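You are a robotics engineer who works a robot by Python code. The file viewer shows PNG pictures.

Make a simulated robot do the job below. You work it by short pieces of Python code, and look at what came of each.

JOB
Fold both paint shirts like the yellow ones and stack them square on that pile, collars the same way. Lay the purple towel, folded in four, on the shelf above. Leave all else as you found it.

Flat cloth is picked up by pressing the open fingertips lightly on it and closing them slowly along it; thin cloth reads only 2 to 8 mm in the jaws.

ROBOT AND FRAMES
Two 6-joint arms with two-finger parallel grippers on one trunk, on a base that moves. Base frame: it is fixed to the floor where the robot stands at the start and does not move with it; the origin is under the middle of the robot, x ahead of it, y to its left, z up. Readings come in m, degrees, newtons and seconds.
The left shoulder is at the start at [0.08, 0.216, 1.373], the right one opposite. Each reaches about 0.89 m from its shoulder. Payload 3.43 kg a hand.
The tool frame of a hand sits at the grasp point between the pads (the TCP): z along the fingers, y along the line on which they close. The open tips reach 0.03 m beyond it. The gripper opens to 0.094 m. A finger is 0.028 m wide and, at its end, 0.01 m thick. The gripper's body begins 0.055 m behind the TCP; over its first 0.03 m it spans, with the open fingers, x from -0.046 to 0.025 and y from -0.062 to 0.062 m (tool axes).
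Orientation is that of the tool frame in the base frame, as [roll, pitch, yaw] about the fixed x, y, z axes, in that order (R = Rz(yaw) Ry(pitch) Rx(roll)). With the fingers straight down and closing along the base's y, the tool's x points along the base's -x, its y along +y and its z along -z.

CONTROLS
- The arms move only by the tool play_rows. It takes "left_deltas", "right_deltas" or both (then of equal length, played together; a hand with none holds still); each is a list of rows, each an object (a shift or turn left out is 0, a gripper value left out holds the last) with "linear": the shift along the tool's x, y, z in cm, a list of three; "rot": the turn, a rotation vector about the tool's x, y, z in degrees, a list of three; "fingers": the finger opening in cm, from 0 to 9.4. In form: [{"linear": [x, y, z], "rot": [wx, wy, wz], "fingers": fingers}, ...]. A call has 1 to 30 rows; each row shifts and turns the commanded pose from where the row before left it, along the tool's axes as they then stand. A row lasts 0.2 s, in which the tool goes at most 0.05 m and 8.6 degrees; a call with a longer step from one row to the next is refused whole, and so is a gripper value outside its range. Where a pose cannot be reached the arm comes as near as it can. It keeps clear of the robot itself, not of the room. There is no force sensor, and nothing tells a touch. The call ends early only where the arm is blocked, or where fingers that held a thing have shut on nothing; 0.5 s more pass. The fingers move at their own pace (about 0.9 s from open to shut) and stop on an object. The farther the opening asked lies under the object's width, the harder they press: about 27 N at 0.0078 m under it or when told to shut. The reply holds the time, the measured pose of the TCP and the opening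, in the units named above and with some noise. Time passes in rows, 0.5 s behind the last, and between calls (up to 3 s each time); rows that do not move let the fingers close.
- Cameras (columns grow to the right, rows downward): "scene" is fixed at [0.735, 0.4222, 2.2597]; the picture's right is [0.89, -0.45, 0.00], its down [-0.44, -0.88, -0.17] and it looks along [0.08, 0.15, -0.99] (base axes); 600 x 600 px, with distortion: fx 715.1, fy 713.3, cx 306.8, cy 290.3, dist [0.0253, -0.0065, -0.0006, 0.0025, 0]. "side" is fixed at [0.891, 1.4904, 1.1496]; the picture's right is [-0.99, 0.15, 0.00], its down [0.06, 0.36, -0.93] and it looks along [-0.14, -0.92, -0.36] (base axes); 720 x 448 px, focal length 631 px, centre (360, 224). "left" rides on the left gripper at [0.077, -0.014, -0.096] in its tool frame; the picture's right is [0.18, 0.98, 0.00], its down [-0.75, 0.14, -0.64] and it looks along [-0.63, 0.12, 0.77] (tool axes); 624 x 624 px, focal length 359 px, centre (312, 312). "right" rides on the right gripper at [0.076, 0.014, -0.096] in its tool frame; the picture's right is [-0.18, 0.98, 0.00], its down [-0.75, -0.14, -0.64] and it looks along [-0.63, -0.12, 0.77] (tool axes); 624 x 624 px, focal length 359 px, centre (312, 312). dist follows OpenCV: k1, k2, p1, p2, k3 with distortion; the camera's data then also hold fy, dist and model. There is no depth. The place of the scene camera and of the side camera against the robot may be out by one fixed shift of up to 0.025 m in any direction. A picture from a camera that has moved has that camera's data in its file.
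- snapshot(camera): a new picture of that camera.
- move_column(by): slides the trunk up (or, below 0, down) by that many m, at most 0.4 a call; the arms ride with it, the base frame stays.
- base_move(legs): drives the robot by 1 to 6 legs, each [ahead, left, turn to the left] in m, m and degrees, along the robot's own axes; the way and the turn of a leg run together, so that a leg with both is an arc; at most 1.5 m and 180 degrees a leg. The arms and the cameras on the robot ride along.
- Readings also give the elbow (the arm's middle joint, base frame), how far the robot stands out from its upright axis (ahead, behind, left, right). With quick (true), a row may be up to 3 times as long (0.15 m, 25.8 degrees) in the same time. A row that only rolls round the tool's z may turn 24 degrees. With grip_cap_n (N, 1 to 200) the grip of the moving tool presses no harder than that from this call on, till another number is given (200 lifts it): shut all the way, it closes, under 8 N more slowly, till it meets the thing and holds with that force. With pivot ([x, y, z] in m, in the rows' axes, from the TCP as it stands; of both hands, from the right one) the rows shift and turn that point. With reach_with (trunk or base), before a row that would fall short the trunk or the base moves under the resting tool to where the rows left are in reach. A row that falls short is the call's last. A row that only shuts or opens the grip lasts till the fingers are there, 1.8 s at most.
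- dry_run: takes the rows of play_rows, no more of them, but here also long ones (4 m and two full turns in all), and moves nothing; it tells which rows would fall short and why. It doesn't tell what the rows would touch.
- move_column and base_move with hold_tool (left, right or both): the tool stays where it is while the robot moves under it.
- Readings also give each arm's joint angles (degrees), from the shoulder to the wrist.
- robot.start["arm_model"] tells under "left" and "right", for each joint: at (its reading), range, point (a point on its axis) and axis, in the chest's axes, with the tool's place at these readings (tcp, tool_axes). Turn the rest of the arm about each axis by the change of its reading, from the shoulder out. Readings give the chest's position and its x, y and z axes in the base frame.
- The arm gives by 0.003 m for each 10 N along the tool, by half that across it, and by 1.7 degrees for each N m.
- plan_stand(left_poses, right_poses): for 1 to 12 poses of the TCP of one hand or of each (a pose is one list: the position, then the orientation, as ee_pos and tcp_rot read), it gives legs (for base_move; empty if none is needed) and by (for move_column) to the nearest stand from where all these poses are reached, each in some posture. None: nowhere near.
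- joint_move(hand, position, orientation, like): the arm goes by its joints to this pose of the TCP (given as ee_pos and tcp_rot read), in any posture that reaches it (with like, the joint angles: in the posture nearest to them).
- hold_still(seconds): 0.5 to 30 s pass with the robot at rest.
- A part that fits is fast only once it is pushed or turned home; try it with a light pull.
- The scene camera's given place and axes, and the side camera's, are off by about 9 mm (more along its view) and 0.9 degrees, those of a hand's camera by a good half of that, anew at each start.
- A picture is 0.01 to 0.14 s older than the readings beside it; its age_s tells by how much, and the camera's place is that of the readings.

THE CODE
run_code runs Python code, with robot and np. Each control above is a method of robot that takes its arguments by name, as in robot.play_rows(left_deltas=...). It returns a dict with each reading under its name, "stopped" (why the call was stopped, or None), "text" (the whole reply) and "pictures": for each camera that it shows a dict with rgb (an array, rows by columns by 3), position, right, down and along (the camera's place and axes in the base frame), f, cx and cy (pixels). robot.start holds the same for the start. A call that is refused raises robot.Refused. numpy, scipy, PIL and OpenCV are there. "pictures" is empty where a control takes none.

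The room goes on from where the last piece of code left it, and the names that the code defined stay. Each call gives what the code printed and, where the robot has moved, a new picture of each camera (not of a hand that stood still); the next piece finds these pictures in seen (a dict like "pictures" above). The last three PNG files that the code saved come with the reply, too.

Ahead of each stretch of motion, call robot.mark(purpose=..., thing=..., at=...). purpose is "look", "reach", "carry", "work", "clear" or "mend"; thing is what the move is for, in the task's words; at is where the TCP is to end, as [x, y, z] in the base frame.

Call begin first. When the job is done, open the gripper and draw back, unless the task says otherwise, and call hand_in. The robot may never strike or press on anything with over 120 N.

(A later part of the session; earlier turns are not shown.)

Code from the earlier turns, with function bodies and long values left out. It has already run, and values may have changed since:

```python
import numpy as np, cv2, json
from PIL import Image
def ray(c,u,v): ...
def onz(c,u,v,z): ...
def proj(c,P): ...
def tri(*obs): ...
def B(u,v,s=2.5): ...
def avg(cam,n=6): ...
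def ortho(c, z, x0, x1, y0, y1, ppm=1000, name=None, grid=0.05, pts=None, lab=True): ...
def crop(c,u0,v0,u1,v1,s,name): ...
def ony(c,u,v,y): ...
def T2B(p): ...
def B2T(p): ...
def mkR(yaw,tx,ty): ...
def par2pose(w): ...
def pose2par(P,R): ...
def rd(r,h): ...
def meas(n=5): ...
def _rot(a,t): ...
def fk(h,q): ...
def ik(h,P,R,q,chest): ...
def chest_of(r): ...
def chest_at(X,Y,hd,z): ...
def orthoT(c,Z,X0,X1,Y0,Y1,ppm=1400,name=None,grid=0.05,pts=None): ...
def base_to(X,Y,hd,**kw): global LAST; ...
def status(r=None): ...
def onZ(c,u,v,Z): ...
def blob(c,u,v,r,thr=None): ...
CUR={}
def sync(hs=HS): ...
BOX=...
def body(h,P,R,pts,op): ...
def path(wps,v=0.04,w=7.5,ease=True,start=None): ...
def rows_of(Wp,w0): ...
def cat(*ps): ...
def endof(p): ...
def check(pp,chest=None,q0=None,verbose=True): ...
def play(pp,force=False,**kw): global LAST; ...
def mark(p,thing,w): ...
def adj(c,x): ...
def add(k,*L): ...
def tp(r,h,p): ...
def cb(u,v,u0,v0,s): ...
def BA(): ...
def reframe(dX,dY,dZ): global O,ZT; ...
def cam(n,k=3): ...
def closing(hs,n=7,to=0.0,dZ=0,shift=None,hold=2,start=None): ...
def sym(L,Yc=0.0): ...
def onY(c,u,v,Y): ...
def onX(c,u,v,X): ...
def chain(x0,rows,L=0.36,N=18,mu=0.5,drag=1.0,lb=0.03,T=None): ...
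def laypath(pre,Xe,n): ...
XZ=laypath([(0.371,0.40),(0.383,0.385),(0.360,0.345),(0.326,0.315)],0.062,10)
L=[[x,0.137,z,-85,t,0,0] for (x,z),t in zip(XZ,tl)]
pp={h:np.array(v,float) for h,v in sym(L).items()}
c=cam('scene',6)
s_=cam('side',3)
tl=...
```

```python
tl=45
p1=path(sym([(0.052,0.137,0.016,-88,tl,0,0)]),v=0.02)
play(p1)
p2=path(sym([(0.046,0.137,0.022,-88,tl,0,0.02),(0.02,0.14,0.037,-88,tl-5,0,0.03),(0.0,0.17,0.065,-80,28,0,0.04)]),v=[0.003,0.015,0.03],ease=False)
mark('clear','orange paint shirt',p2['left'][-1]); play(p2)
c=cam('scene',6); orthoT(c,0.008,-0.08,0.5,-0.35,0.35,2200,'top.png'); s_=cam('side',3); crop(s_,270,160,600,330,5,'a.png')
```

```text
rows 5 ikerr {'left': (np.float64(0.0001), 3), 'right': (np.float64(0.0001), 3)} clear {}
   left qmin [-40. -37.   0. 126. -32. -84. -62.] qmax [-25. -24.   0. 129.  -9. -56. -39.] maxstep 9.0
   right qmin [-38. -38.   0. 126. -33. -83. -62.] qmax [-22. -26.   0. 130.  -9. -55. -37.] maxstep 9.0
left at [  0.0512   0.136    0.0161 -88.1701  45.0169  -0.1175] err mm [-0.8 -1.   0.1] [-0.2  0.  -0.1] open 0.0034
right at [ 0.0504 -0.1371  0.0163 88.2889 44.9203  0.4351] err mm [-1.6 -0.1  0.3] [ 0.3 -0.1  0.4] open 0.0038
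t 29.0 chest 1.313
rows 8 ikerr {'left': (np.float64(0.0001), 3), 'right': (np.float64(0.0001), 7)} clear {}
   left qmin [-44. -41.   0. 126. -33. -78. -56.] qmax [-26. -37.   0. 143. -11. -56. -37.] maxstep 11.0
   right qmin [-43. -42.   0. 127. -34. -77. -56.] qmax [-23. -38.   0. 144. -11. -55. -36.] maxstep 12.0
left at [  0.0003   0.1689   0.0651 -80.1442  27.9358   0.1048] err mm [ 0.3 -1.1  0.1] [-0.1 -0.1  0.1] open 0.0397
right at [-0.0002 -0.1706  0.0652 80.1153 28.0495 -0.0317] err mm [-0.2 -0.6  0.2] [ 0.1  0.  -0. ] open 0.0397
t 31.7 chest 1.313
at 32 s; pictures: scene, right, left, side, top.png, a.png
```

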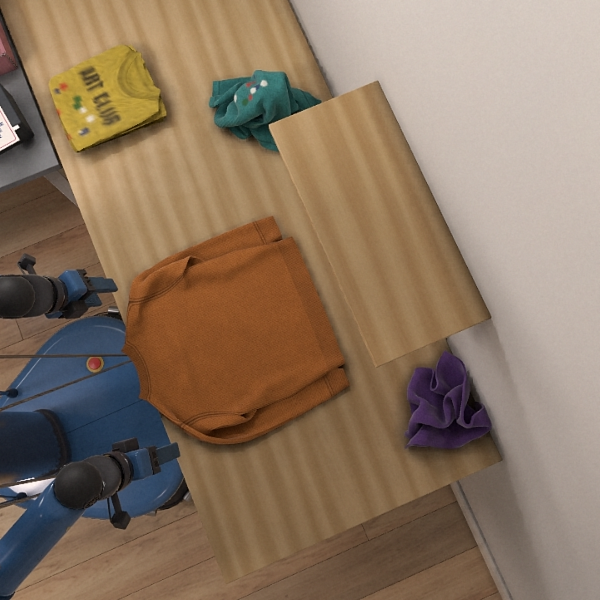

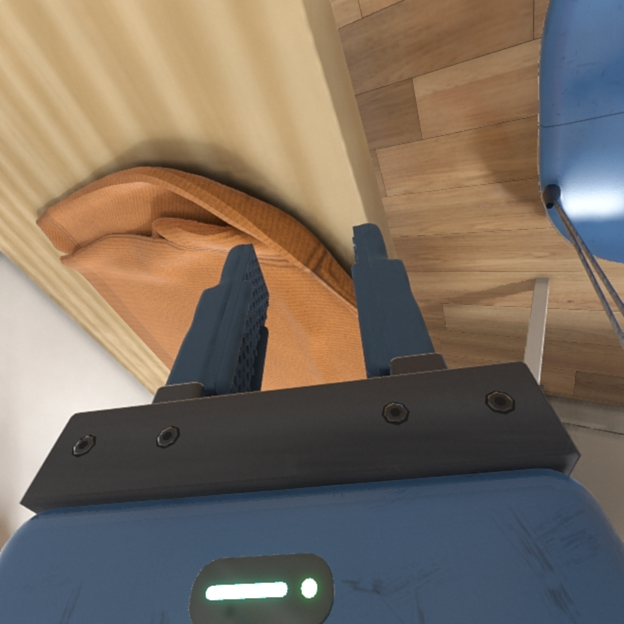

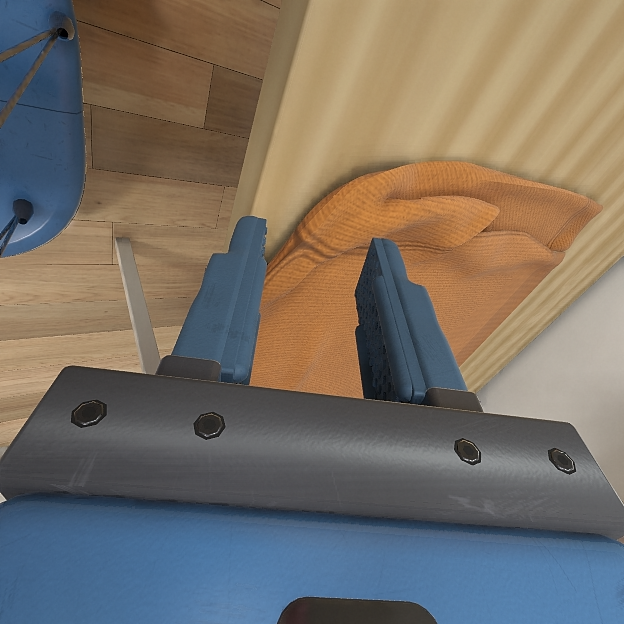

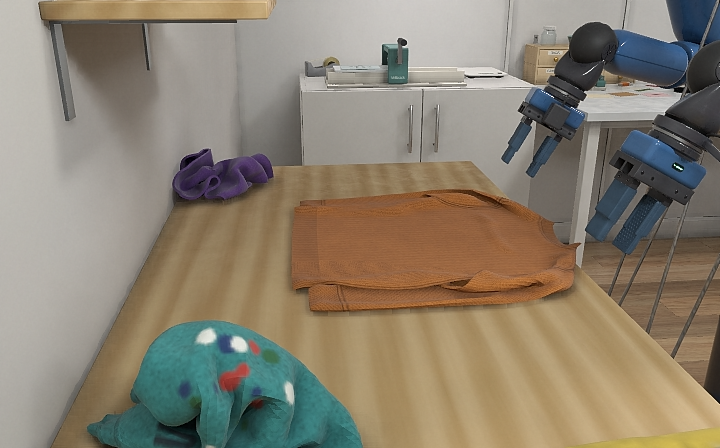

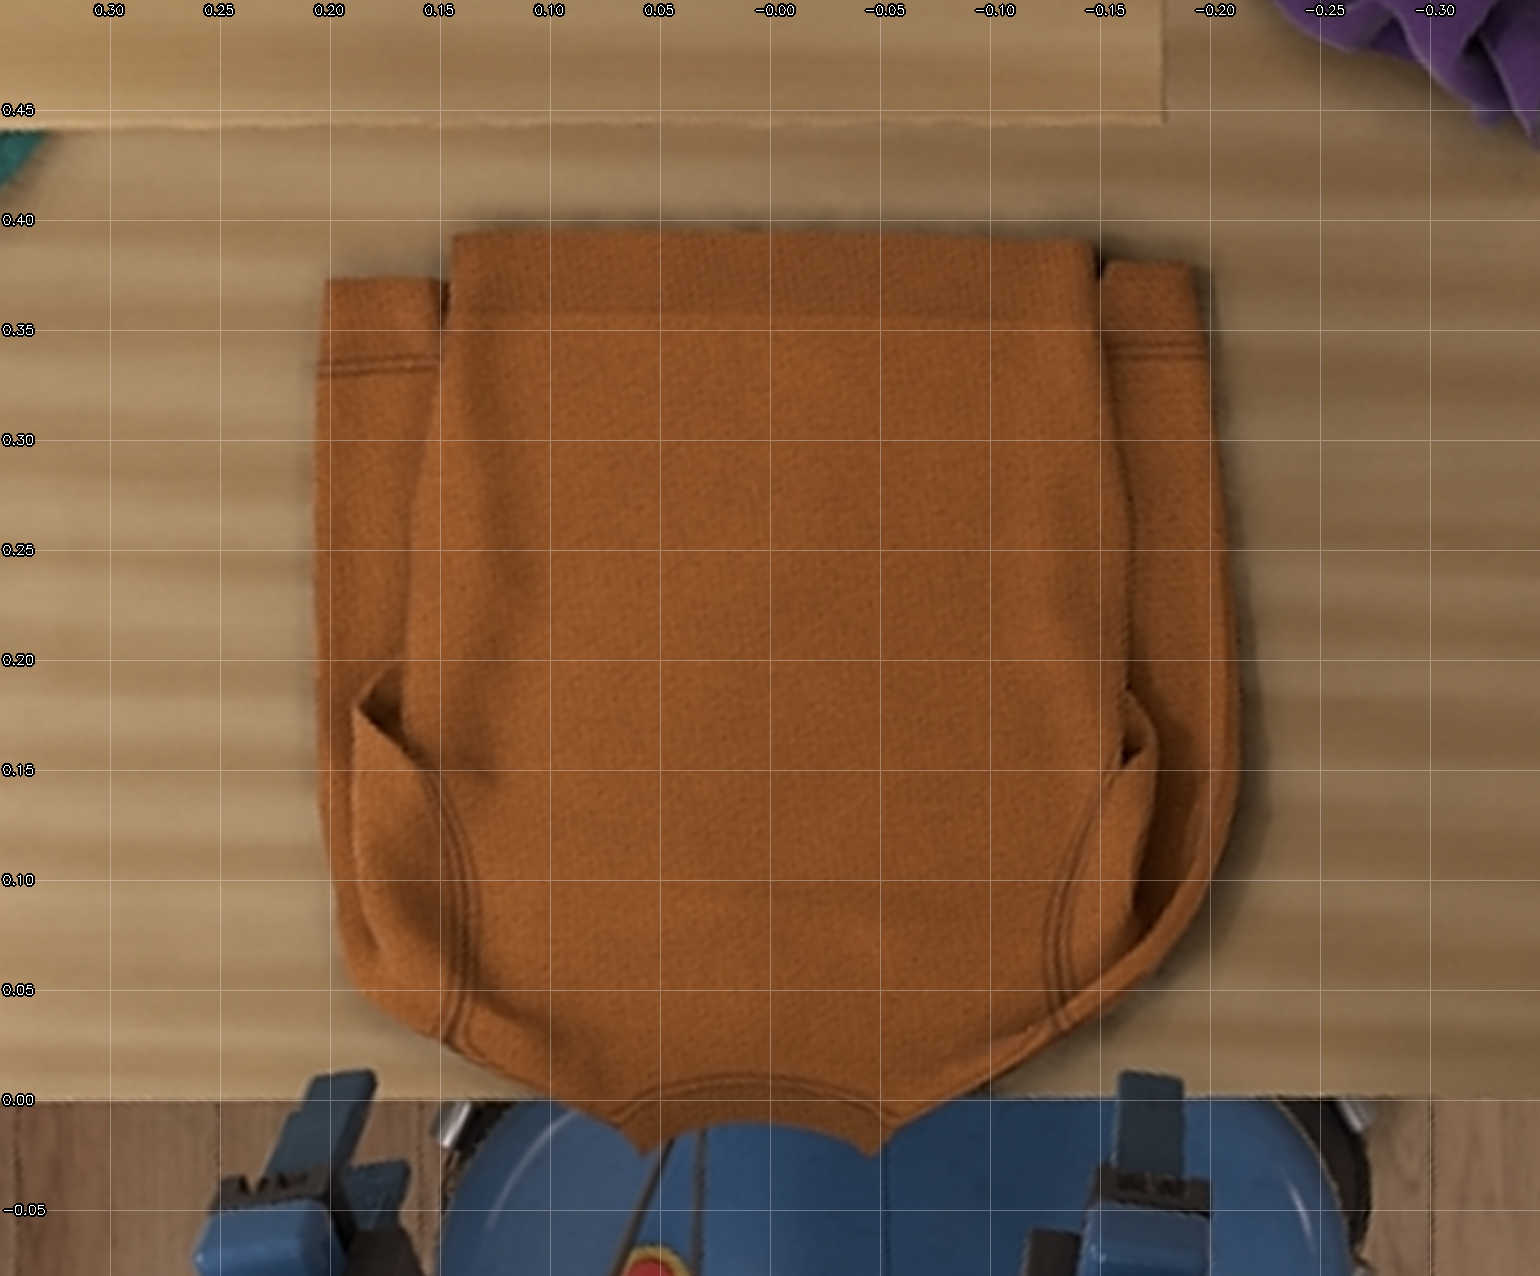

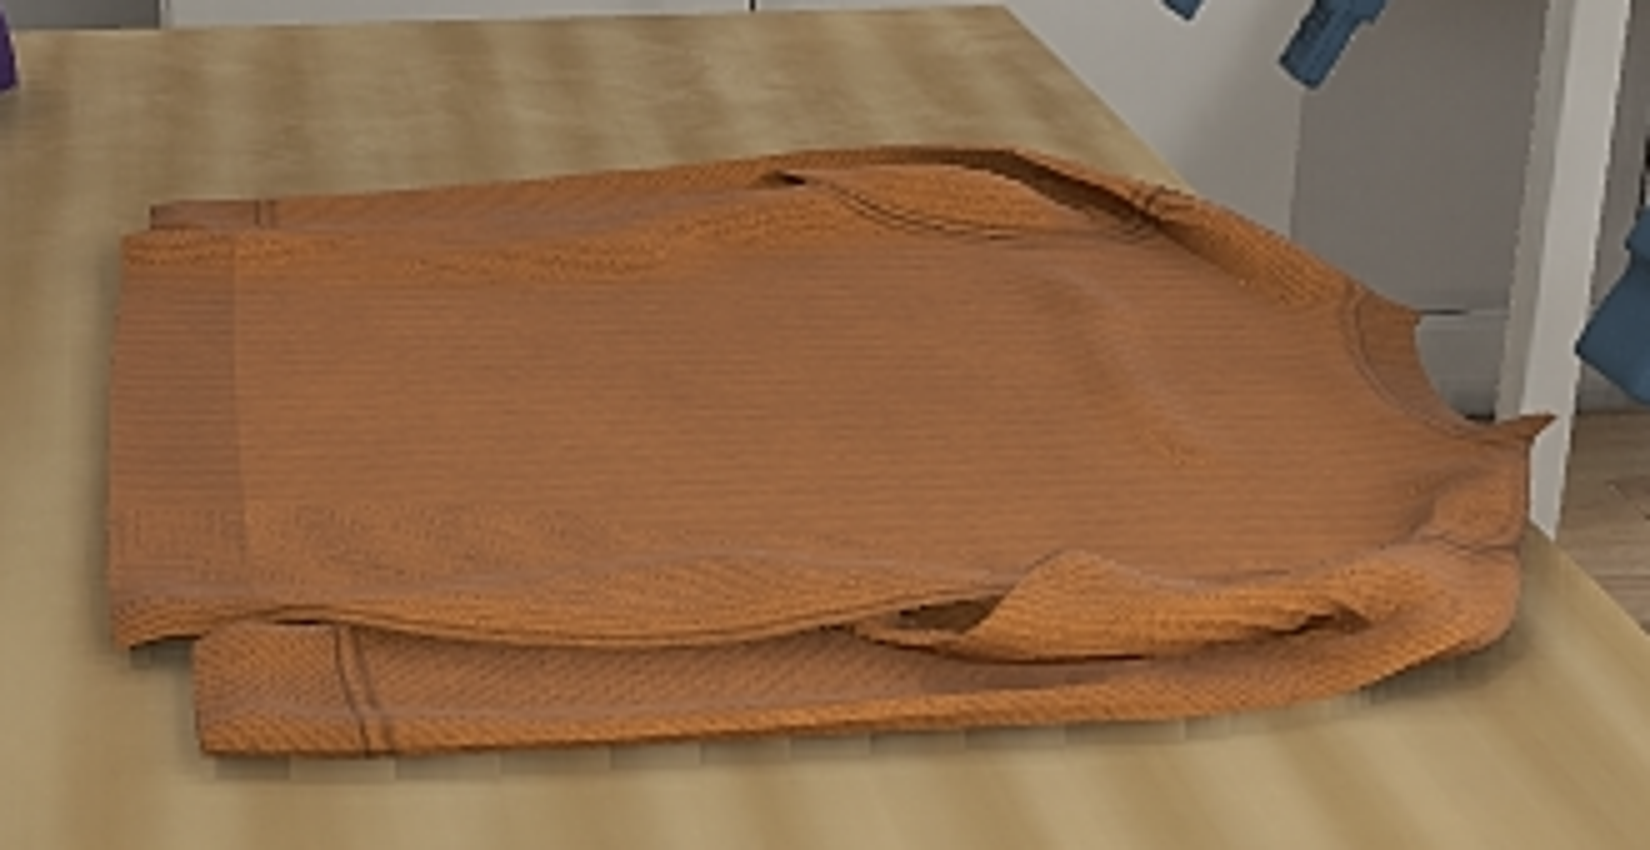

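```python
import itertools
def test(states,chest):
    pp={h:np.array([s[h] for s in states],float) for h in states[0]}
    q0={'left':[0,10,0,100,0,-90,0],'right':[0,10,0,100,0,-90,0]}
    return check(pp,chest,q0,verbose=False)
for by,hd,cz in [(0,0.95,1.313),(0,0.95,1.27),(0.08,0.95,1.313),(0.0,12,1.313),(0.08,-10,1.313)]:
  ch=chest_at(-0.2925,by,hd,cz)
  for ftx,ntx,nty in itertools.product((28,38),(0,25),(0,25)):
    st=[{'left':(0.06,0.168,0.005,0,ntx,-4,0.06),'right':(0.355,0.168,0.005,0,ftx,-4,0.08)},
        {'left':(0.06,0.09,0.05,0,ntx,nty/2,0.0),'right':(0.355,0.09,0.05,0,ftx,15,0.0)},
        {'left':(0.06,0.04,0.02,0,ntx,nty,0.0),'right':(0.355,0.05,0.02,0,ftx,35,0.0)}]
    e,c,q=test(st,ch); print(by,hd,cz,ftx,ntx,nty,'err',e,'clear',c)
```

```text
0 0.95 1.313 28 0 0 err 1.003 clear 0.033
0 0.95 1.313 28 0 25 err 1.003 clear 0.033
0 0.95 1.313 28 25 0 err 1.003 clear 0.043
0 0.95 1.313 28 25 25 err 1.003 clear 0.043
0 0.95 1.313 38 0 0 err 0.011 clear 0.01
0 0.95 1.313 38 0 25 err 0.0391 clear -0.011
0 0.95 1.313 38 25 0 err 0.0002 clear 0.034
0 0.95 1.313 38 25 25 err 0.0001 clear 0.004
0 0.95 1.27 28 0 0 err 0.0564 clear 0.026
0 0.95 1.27 28 0 25 err 0.083 clear 0.0
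0 0.95 1.27 28 25 0 err 0.0002 clear 0.043
0 0.95 1.27 28 25 25 err 0.0002 clear 0.015
0 0.95 1.27 38 0 0 err 0.0564 clear 0.015
0 0.95 1.27 38 0 25 err 0.083 clear -0.002
0 0.95 1.27 38 25 0 err 0.0002 clear 0.034
0 0.95 1.27 38 25 25 err 0.0002 clear 0.015
0.08 0.95 1.313 28 0 0 err 0.0083 clear 0.012
0.08 0.95 1.313 28 0 25 err 0.0408 clear -0.039
0.08 0.95 1.313 28 25 0 err 0.0002 clear 0.043
0.08 0.95 1.313 28 25 25 err 0.0002 clear -0.037
0.08 0.95 1.313 38 0 0 err 0.0083 clear 0.001
0.08 0.95 1.313 38 0 25 err 0.0408 clear -0.029
0.08 0.95 1.313 38 25 0 err 0.0001 clear 0.03
0.08 0.95 1.313 38 25 25 err 0.0 clear -0.033
0.0 12 1.313 28 0 0 err 0.008 clear 0.029
0.0 12 1.313 28 0 25 err 0.0296 clear -0.014
0.0 12 1.313 28 25 0 err 0.0002 clear 0.043
0.0 12 1.313 28 25 25 err 0.0002 clear 0.004
0.0 12 1.313 38 0 0 err 0.008 clear 0.017
0.0 12 1.313 38 0 25 err 0.0296 clear -0.009
0.0 12 1.313 38 25 0 err 0.0001 clear 0.034
0.0 12 1.313 38 25 25 err 0.0001 clear 0.003
0.08 -10 1.313 28 0 0 err 0.011 clear 0.012
0.08 -10 1.313 28 0 25 err 0.0516 clear -0.044
0.08 -10 1.313 28 25 0 err 0.0001 clear 0.043
0.08 -10 1.313 28 25 25 err 0.0 clear -0.034
0.08 -10 1.313 38 0 0 err 0.011 clear -0.007
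0.08 -10 1.313 38 0 25 err 0.0516 clear -0.032
0.08 -10 1.313 38 25 0 err 0.0001 clear 0.034
0.08 -10 1.313 38 25 25 err 0.0001 clear -0.035
at 32 s; pictures: none, as the robot has not moved
```

```python
pp=path({'left':[(0.035,0.172,0.07,-40,26,-2,0.05),(0.068,0.168,0.045,0,25,-3,0.062)],'right':[(0.19,0.0,0.085,40,32,-2,0.06),(0.366,0.168,0.04,0,37,-4,0.082)]},v=0.045)
mark('reach','orange paint shirt',pp['right'][-1]); play(pp)
```

```text
rows 13 ikerr {'left': (np.float64(0.0002), 4), 'right': (np.float64(0.0001), 11)} clear {}
   left qmin [-24. -39.   0. 134. -11. -85. -54.] qmax [-13. -26.   0. 143.  -2. -78.  11.] maxstep 7.0
   right qmin [-42. -37.   0.  41. -31. -93. -50.] qmax [-26.  43.   0. 143. -13. -61.  52.] maxstep 17.0
left at [ 0.0675  0.1675  0.0451  0.0243 24.8143 -3.0807] err mm [-0.5 -0.5  0.1] [ 0.  -0.2 -0.1] open 0.0617
right at [ 0.365   0.168   0.0394  0.0057 37.1355 -3.9342] err mm [-1.  -0.  -0.6] [0.  0.1 0.1] open 0.0827
t 35.4 chest 1.313
at 35 s; pictures: scene, right, left, side
```

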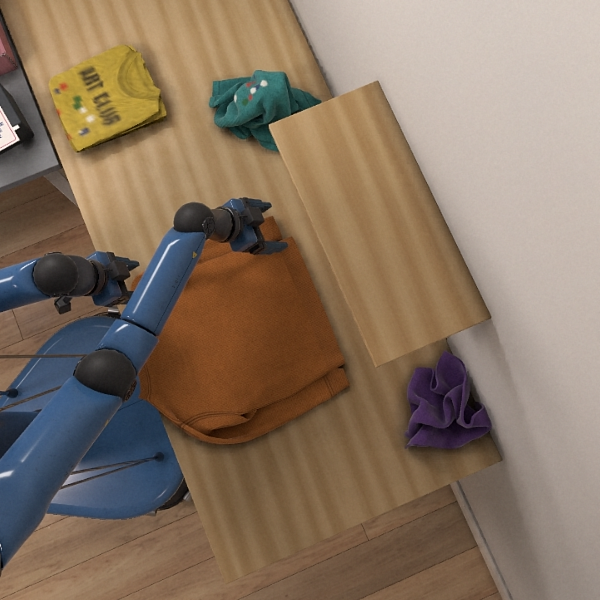

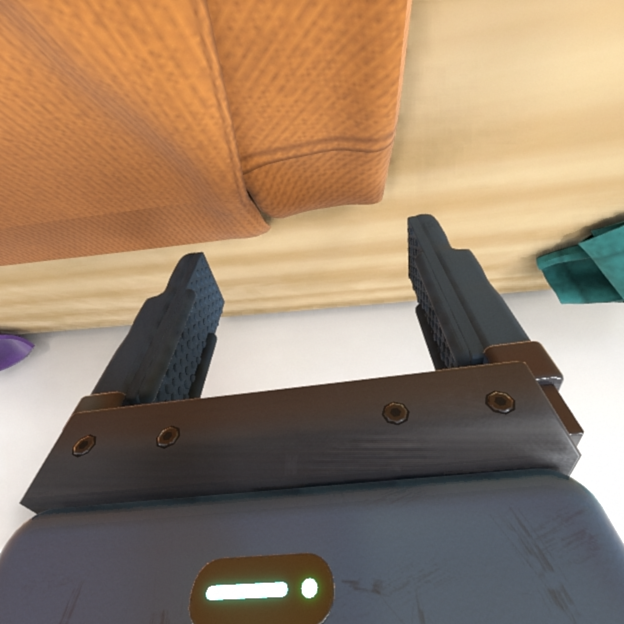

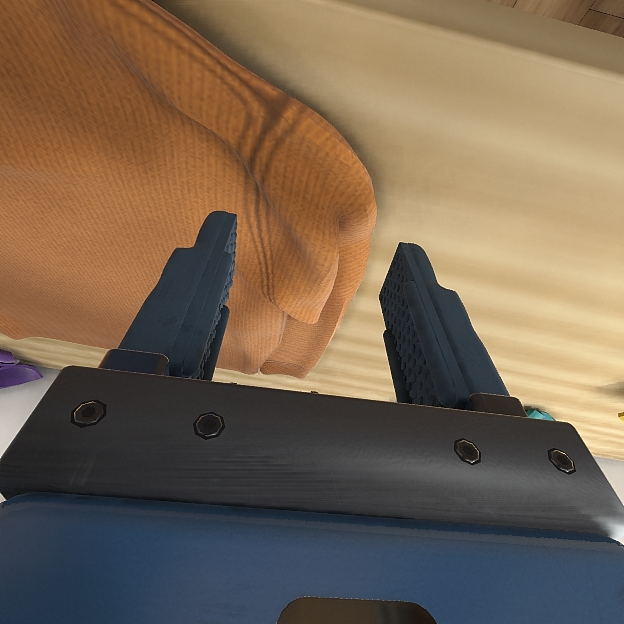

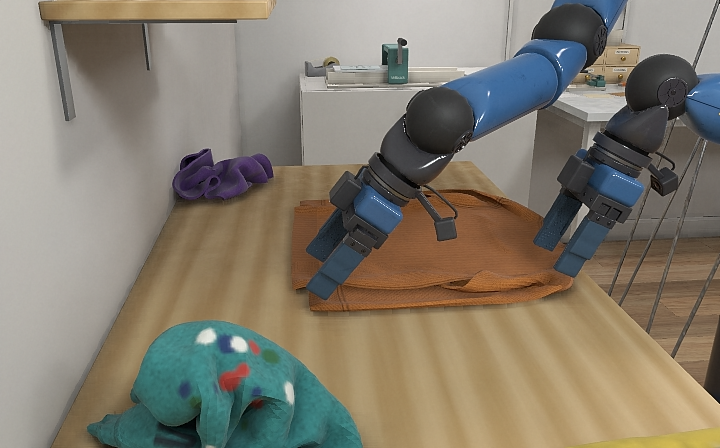

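```python
def tipcorners(w):
    P,R=par2pose(w); op=w[6]
    return B2T(np.array([P+R@np.array([x,s*(op/2+t),0.03]) for s in(-1,1) for x in(-.013,.013) for t in(0.001,0.009)]))
def low(w): c=tipcorners(w)[:,2]-w[2]; return c[:4].min(),c[4:].min()
def ontable(w,Z=0.0):
    w=np.array(w,float); w[2]=Z-min(low(w)); return w
def overlay(n,ws,name,s=2,c=None):
    c=c or cam(n,2); im=cv2.resize(c['rgb'],None,fx=s,fy=s,interpolation=cv2.INTER_CUBIC)
    for w in ws:
        uv=(proj(c,T2B(tipcorners(w)))+.5)*s
        for k in(0,4): cv2.polylines(im,[uv[[k,k+1,k+3,k+2]].round().astype(np.int32)],True,(0,255,0),2)
    Image.fromarray(im).save(name); return c
gl=ontable((0.066,0.167,0,0,25,-5,0.062),-0.001); gr=ontable((0.366,0.168,0,0,37,-5.5,0.082),-0.001)
print(gl,low(gl),gr,low(gr))
cl=cam('left'); cr=cam('right')
print('cuff corner',onZ(cr,383,202,0.005),'hem corner',onZ(cr,270,232,0.008),'sleeve edge',onZ(cl,376,205,0.012))
pp=path({'left':[gl+[0,0,.012,0,0,0,0],gl],'right':[gr+[0,0,.012,0,0,0,0],gr]},v=[0.015,0.007]); play(pp)
```

```text
[ 0.066   0.167   0.0079  0.     25.     -5.      0.062 ] (np.float64(-0.0027856958708757373), np.float64(-0.008863577770968245)) [ 0.366   0.168   0.0113  0.     37.     -5.5     0.082 ] (np.float64(-0.004059894937843533), np.float64(-0.0122771222920387))
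cuff corner [0.3859 0.2034 0.005 ] hem corner [0.3973 0.1434 0.008 ] sleeve edge [0.0656 0.1904 0.012 ]
rows 5 ikerr {'left': (np.float64(0.0002), 0), 'right': (np.float64(0.0001), 4)} clear {'table': (0.047, 'right', 4)}
   left qmin [-12. -28.   0. 128.  -1. -81.  10.] qmax [-11. -27.   0. 133.   1. -75.  11.] maxstep 3.0
   right qmin [-42.  44.   0.  24. -36. -60.  53.] qmax [-42.  49.   0.  38. -32. -54.  60.] maxstep 5.0
left at [ 0.0658  0.1662  0.013  -0.3184 25.6024 -4.5251] err mm [-0.2 -0.8  5.2] [-0.3  0.6  0.5] open 0.0615
right at [ 0.3645  0.1686  0.0166 -0.0825 37.4527 -5.1754] err mm [-1.5  0.6  5.3] [-0.1  0.5  0.3] open 0.0821
t 36.6 chest 1.3135
at 37 s; pictures: scene, right, left, side
```

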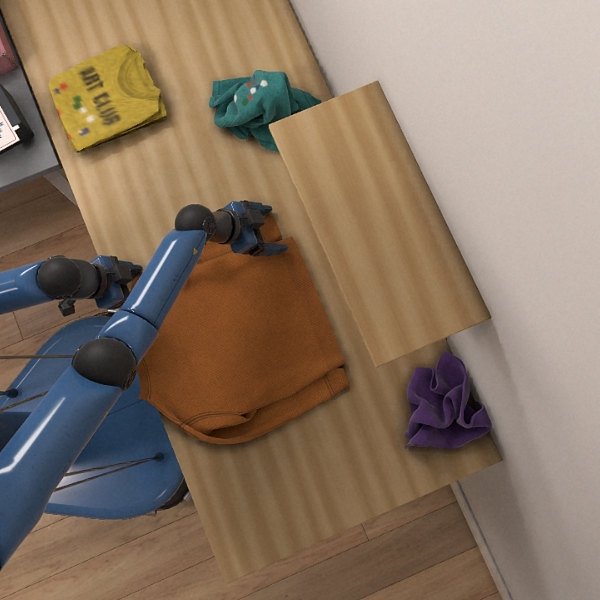

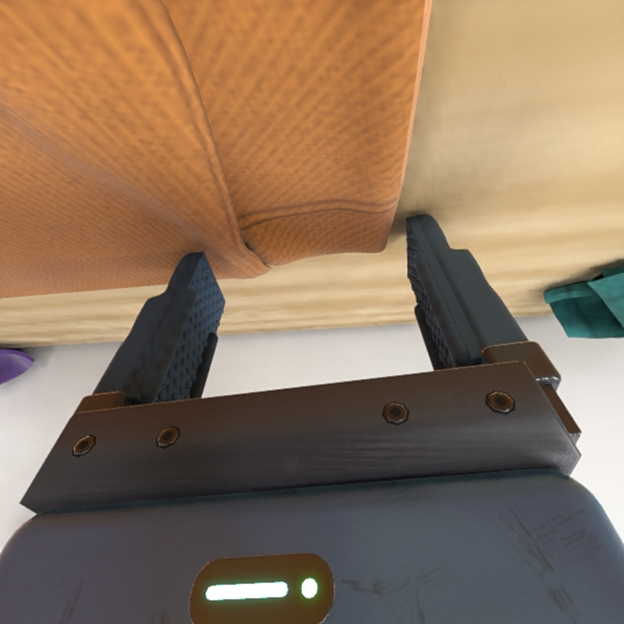

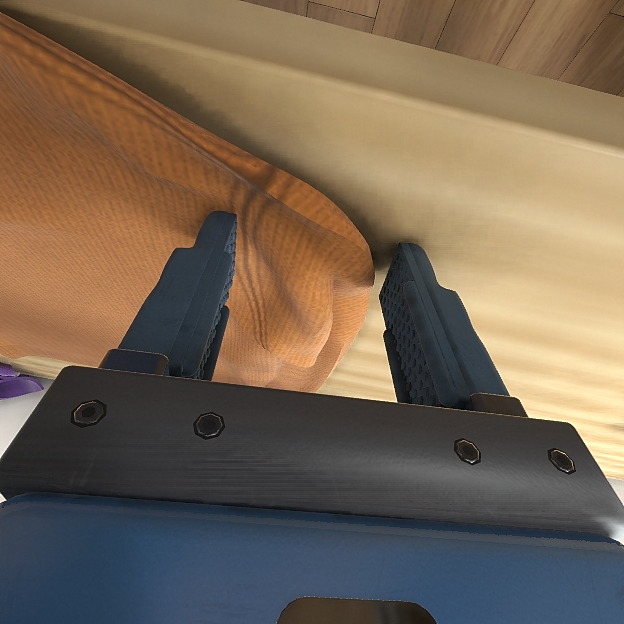

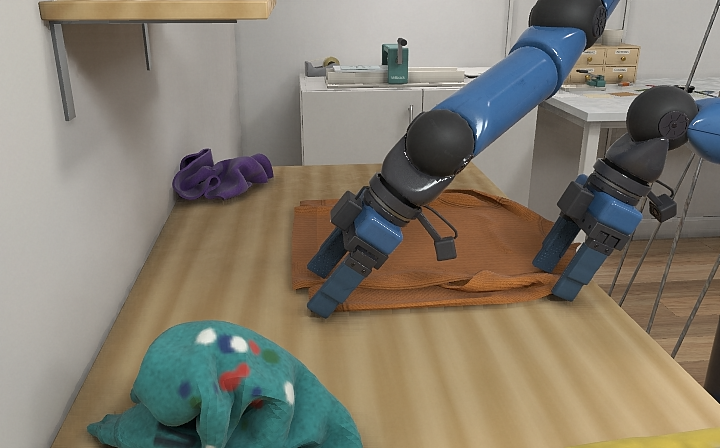

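```python
reframe(0,0,0.004)
for k in('shelf','brL','brR','brL2','brR2'): BOX[k]=tuple((a[0],a[1],a[2]-0.002) for a in BOX[k])
def pinch(spec,n=8,Z=-0.002,start=None,tail=3):
    # spec: hand -> (shift vector XY, optional extra lean (dtx,dty)); tips keep to the table while the fingers shut
    out={}; st=start or CUR
    for h,sp in spec.items():
        w=st[h].copy(); L=[]; sh=np.array(sp[:2]); dl=np.array(sp[2:4] if len(sp)>2 else (0,0)); z=sp[4] if len(sp)>4 else Z
        for i in range(1,n+tail+1):
            x=w.copy(); f=np.clip((i-1)/n*w[6]/max(w[6]-0.01,1e-3),0,1); x[:2]+=sh*f; x[4:6]+=dl*f
            x[6]=w[6]-(w[6]-0.01)*f; x=ontable(x,z); x[2]+=0.00011*(i%2); x[6]=max(0,w[6]*(1-i/n)); L.append(x)
        out[h]=np.array(L)
    return out
pp=pinch({'left':(0,-0.023,0,-3),'right':(0,-0.033,0,-1)},n=9); play(pp)
```

```text
rows 12 ikerr {'left': (np.float64(0.0001), 11), 'right': (np.float64(0.0002), 2)} clear {'table': (0.042, 'right', 8)}
   left qmin [-14. -27.   0. 127.   1. -76.   9.] qmax [-10. -27.   0. 128.   2. -75.  13.] maxstep 0.0
   right qmin [-42.  41.   0.  22. -37. -59.  53.] qmax [-40.  50.   0.  38. -34. -53.  61.] maxstep 3.0
left at [ 0.0657  0.143   0.0078 -0.0679 25.18   -8.0709] err mm [-0.3 -1.   2.5] [-0.1  0.2 -0.1] open 0.0036
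right at [ 0.3649  0.1355  0.0103  0.1627 37.2171 -6.4845] err mm [-1.1  0.5  3. ] [0.2 0.2 0. ] open 0.0046
t 43.7 chest 1.313
at 44 s; pictures: scene, right, left, side
```

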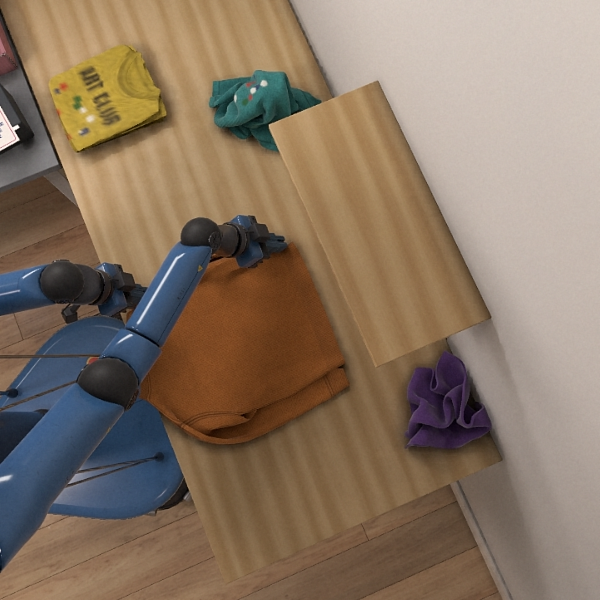

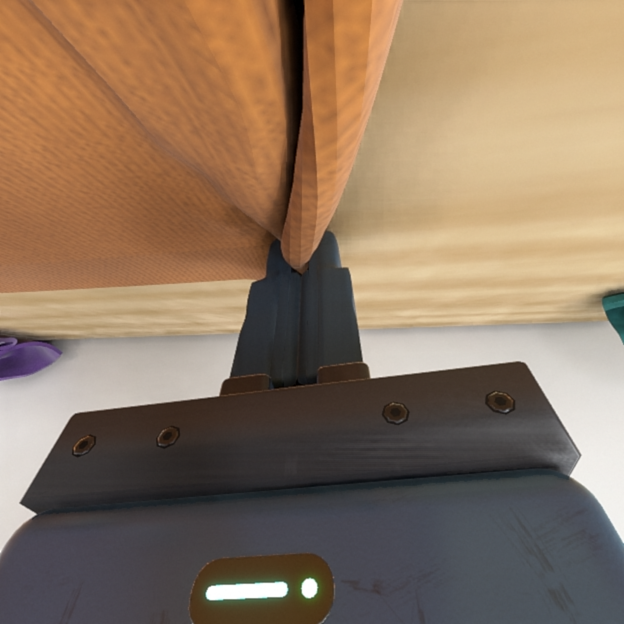

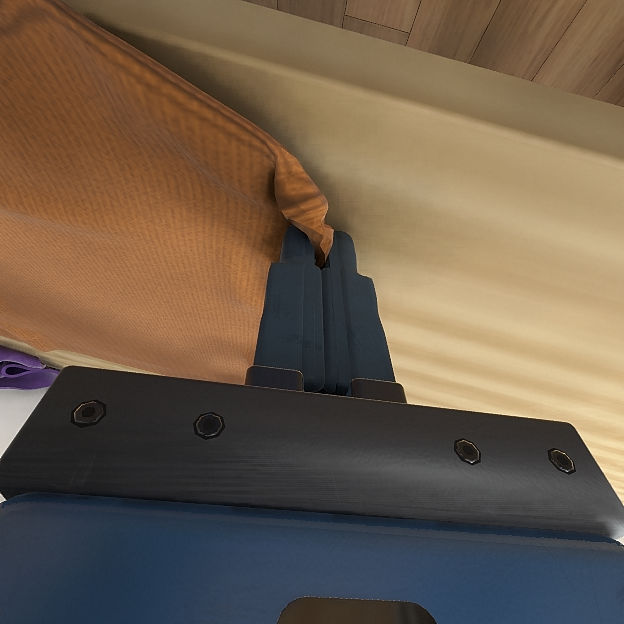

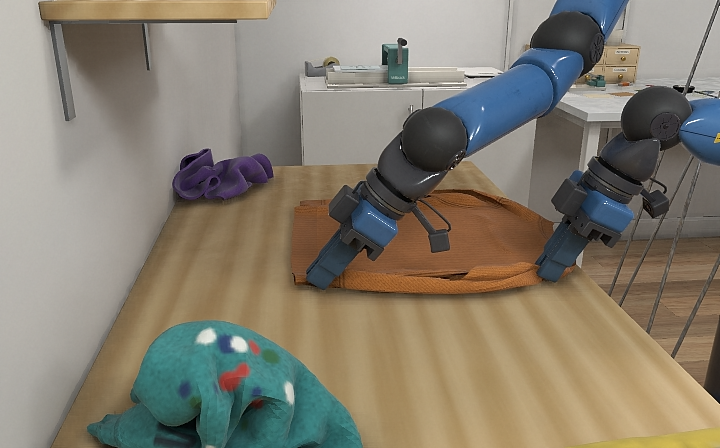

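```python
s_=cam('side',3); crop(s_,270,200,600,320,5,'a.png'); cr=cam('right'); crop(cr,150,0,450,330,4,'b.png')
```

```text
at 44 s; pictures: a.png, b.png
```

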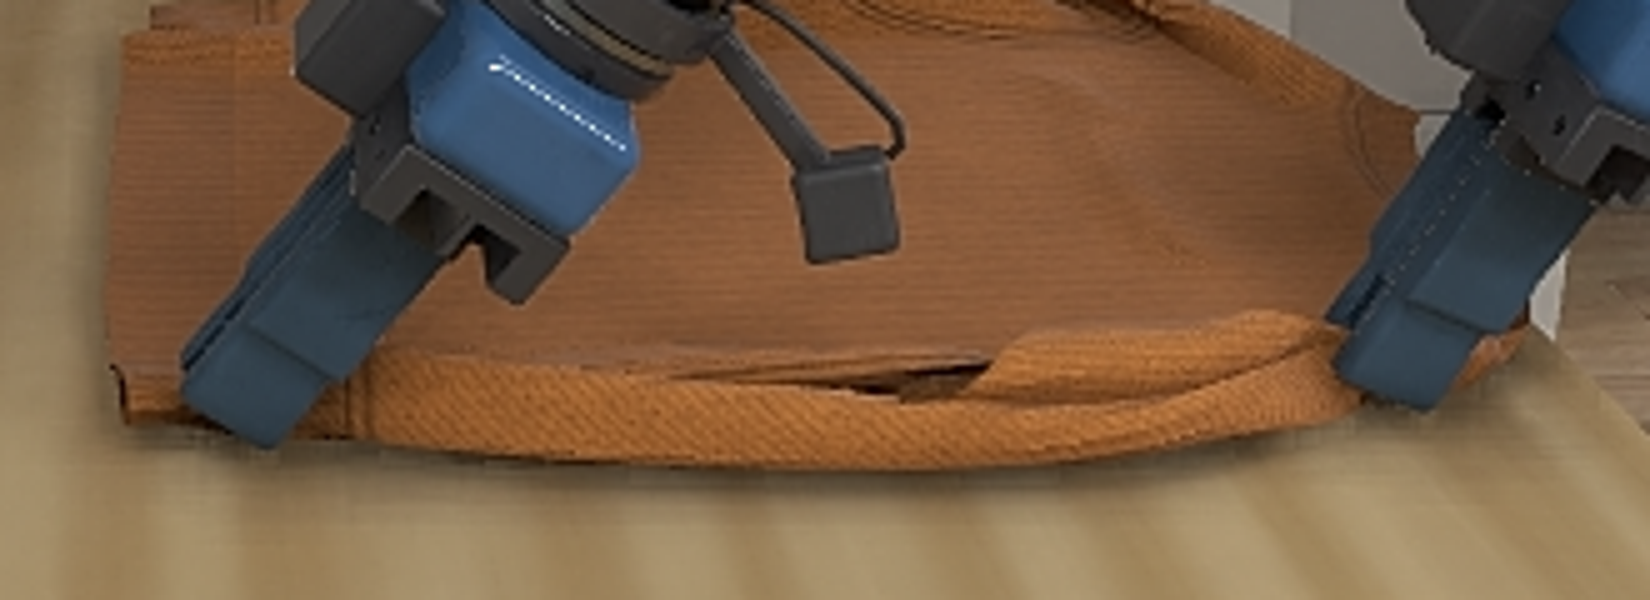

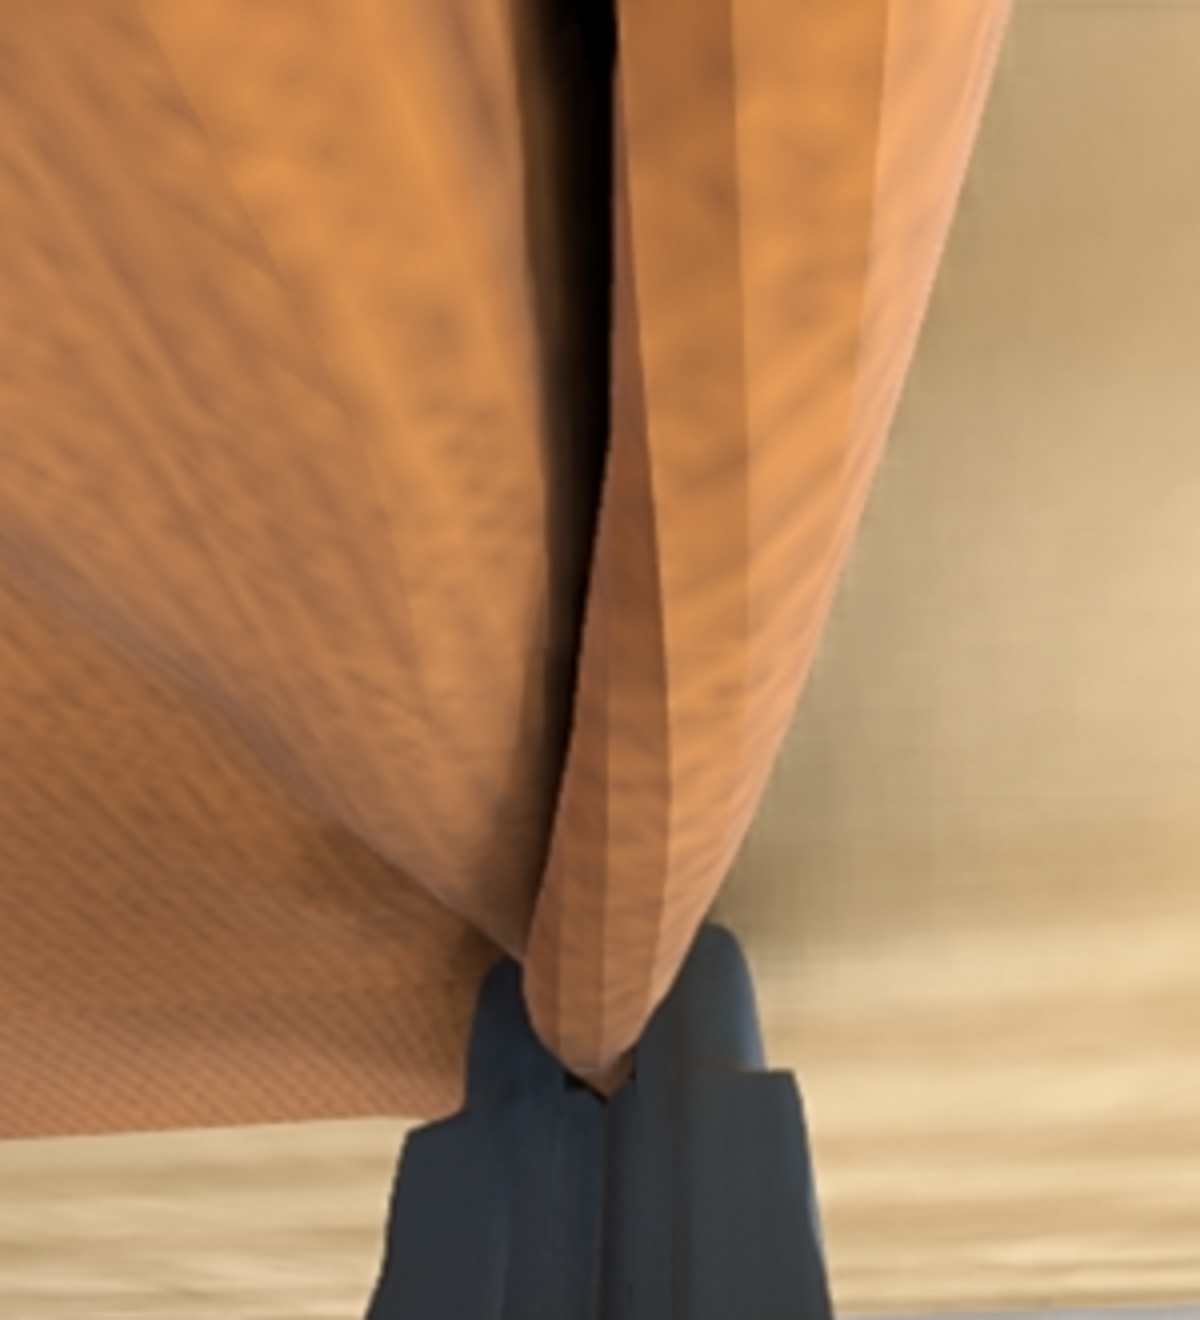

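```python
pp=path({'left':[(0.064,0.132,0.038,0,25,-3),(0.062,0.092,0.062,0,25,5),(0.062,0.052,0.052,0,25,13),(0.062,0.032,0.028,0,25,17)],
         'right':[(0.367,0.126,0.038,0,36,0),(0.368,0.09,0.058,0,35,12),(0.368,0.056,0.05,0,34,24),(0.368,0.04,0.028,0,33,30)]},v=0.018)
mark('work','orange paint shirt',pp['right'][-1]); play(pp)
```

```text
rows 10 ikerr {'left': (np.float64(0.0002), 9), 'right': (np.float64(0.0001), 1)} clear {'arms': (0.027, 9)}
   left qmin [ -56.  -27.    0.  114.  -31. -105.   15.] qmax [-16.  -6.   0. 134.   0. -77.  45.] maxstep 7.0
   right qmin [-39.  20.   0.  45. -31. -65.  12.] qmax [-16.  39.   0.  79.  21. -55.  50.] maxstep 9.0
left at [ 0.0614  0.0309  0.0282 -0.3275 24.8816 16.7426] err mm [-0.6 -1.1  0.2] [-0.3 -0.1 -0.3] open 0.0036
right at [ 0.3674  0.0391  0.0281 -0.0433 32.9113 29.9484] err mm [-0.6 -0.9  0.1] [-0.  -0.1 -0.1] open 0.0044
t 46.3 chest 1.313
at 47 s; pictures: scene, right, left, side
```

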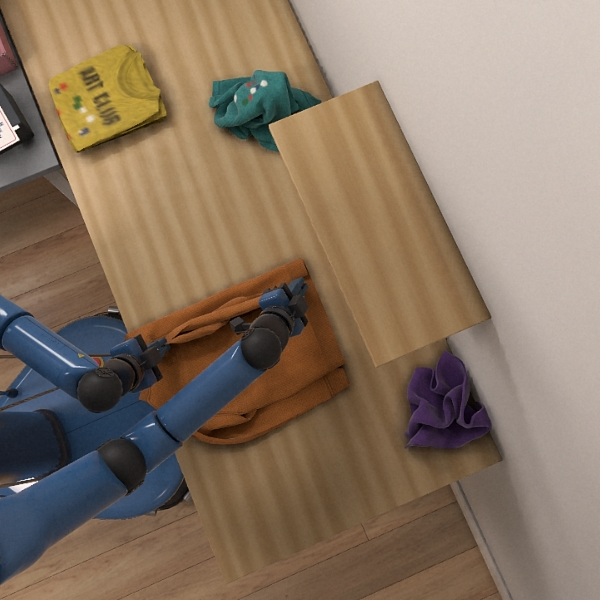

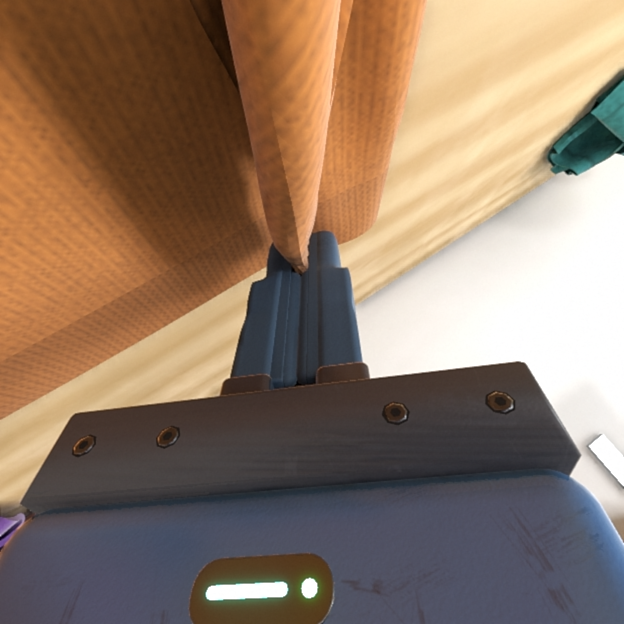

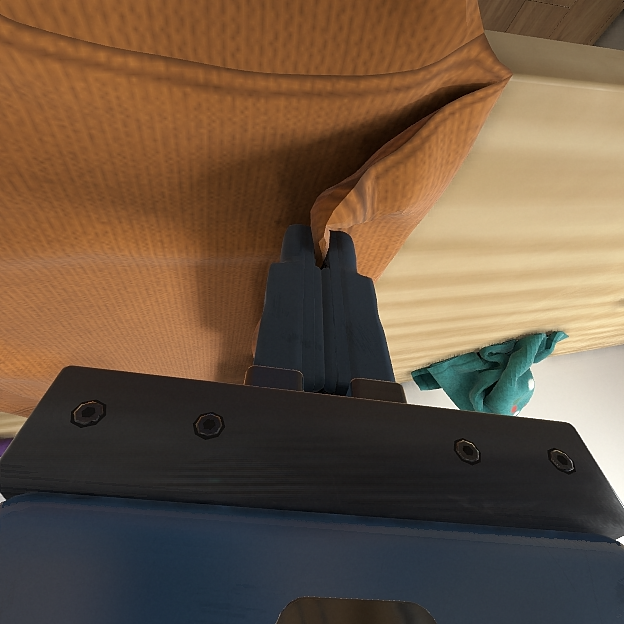

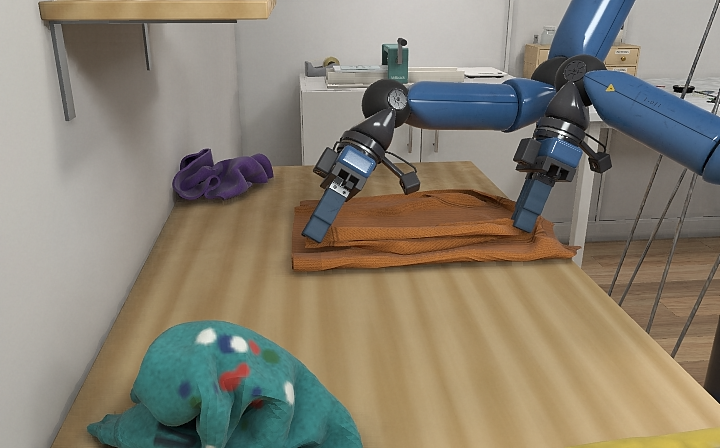

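```python
def look(X0=-0.08,X1=0.5,Y0=-0.35,Y1=0.35,Z=0.008,side=(270,160,600,330),ppm=2200):
    global C_,S_
    C_=cam('scene',6); orthoT(C_,Z,X0,X1,Y0,Y1,ppm,'top.png')
    if side: S_=cam('side',3); crop(S_,*side,1650/(side[2]-side[0]),'a.png')
look()
```

```text
at 47 s; pictures: top.png, a.png
```

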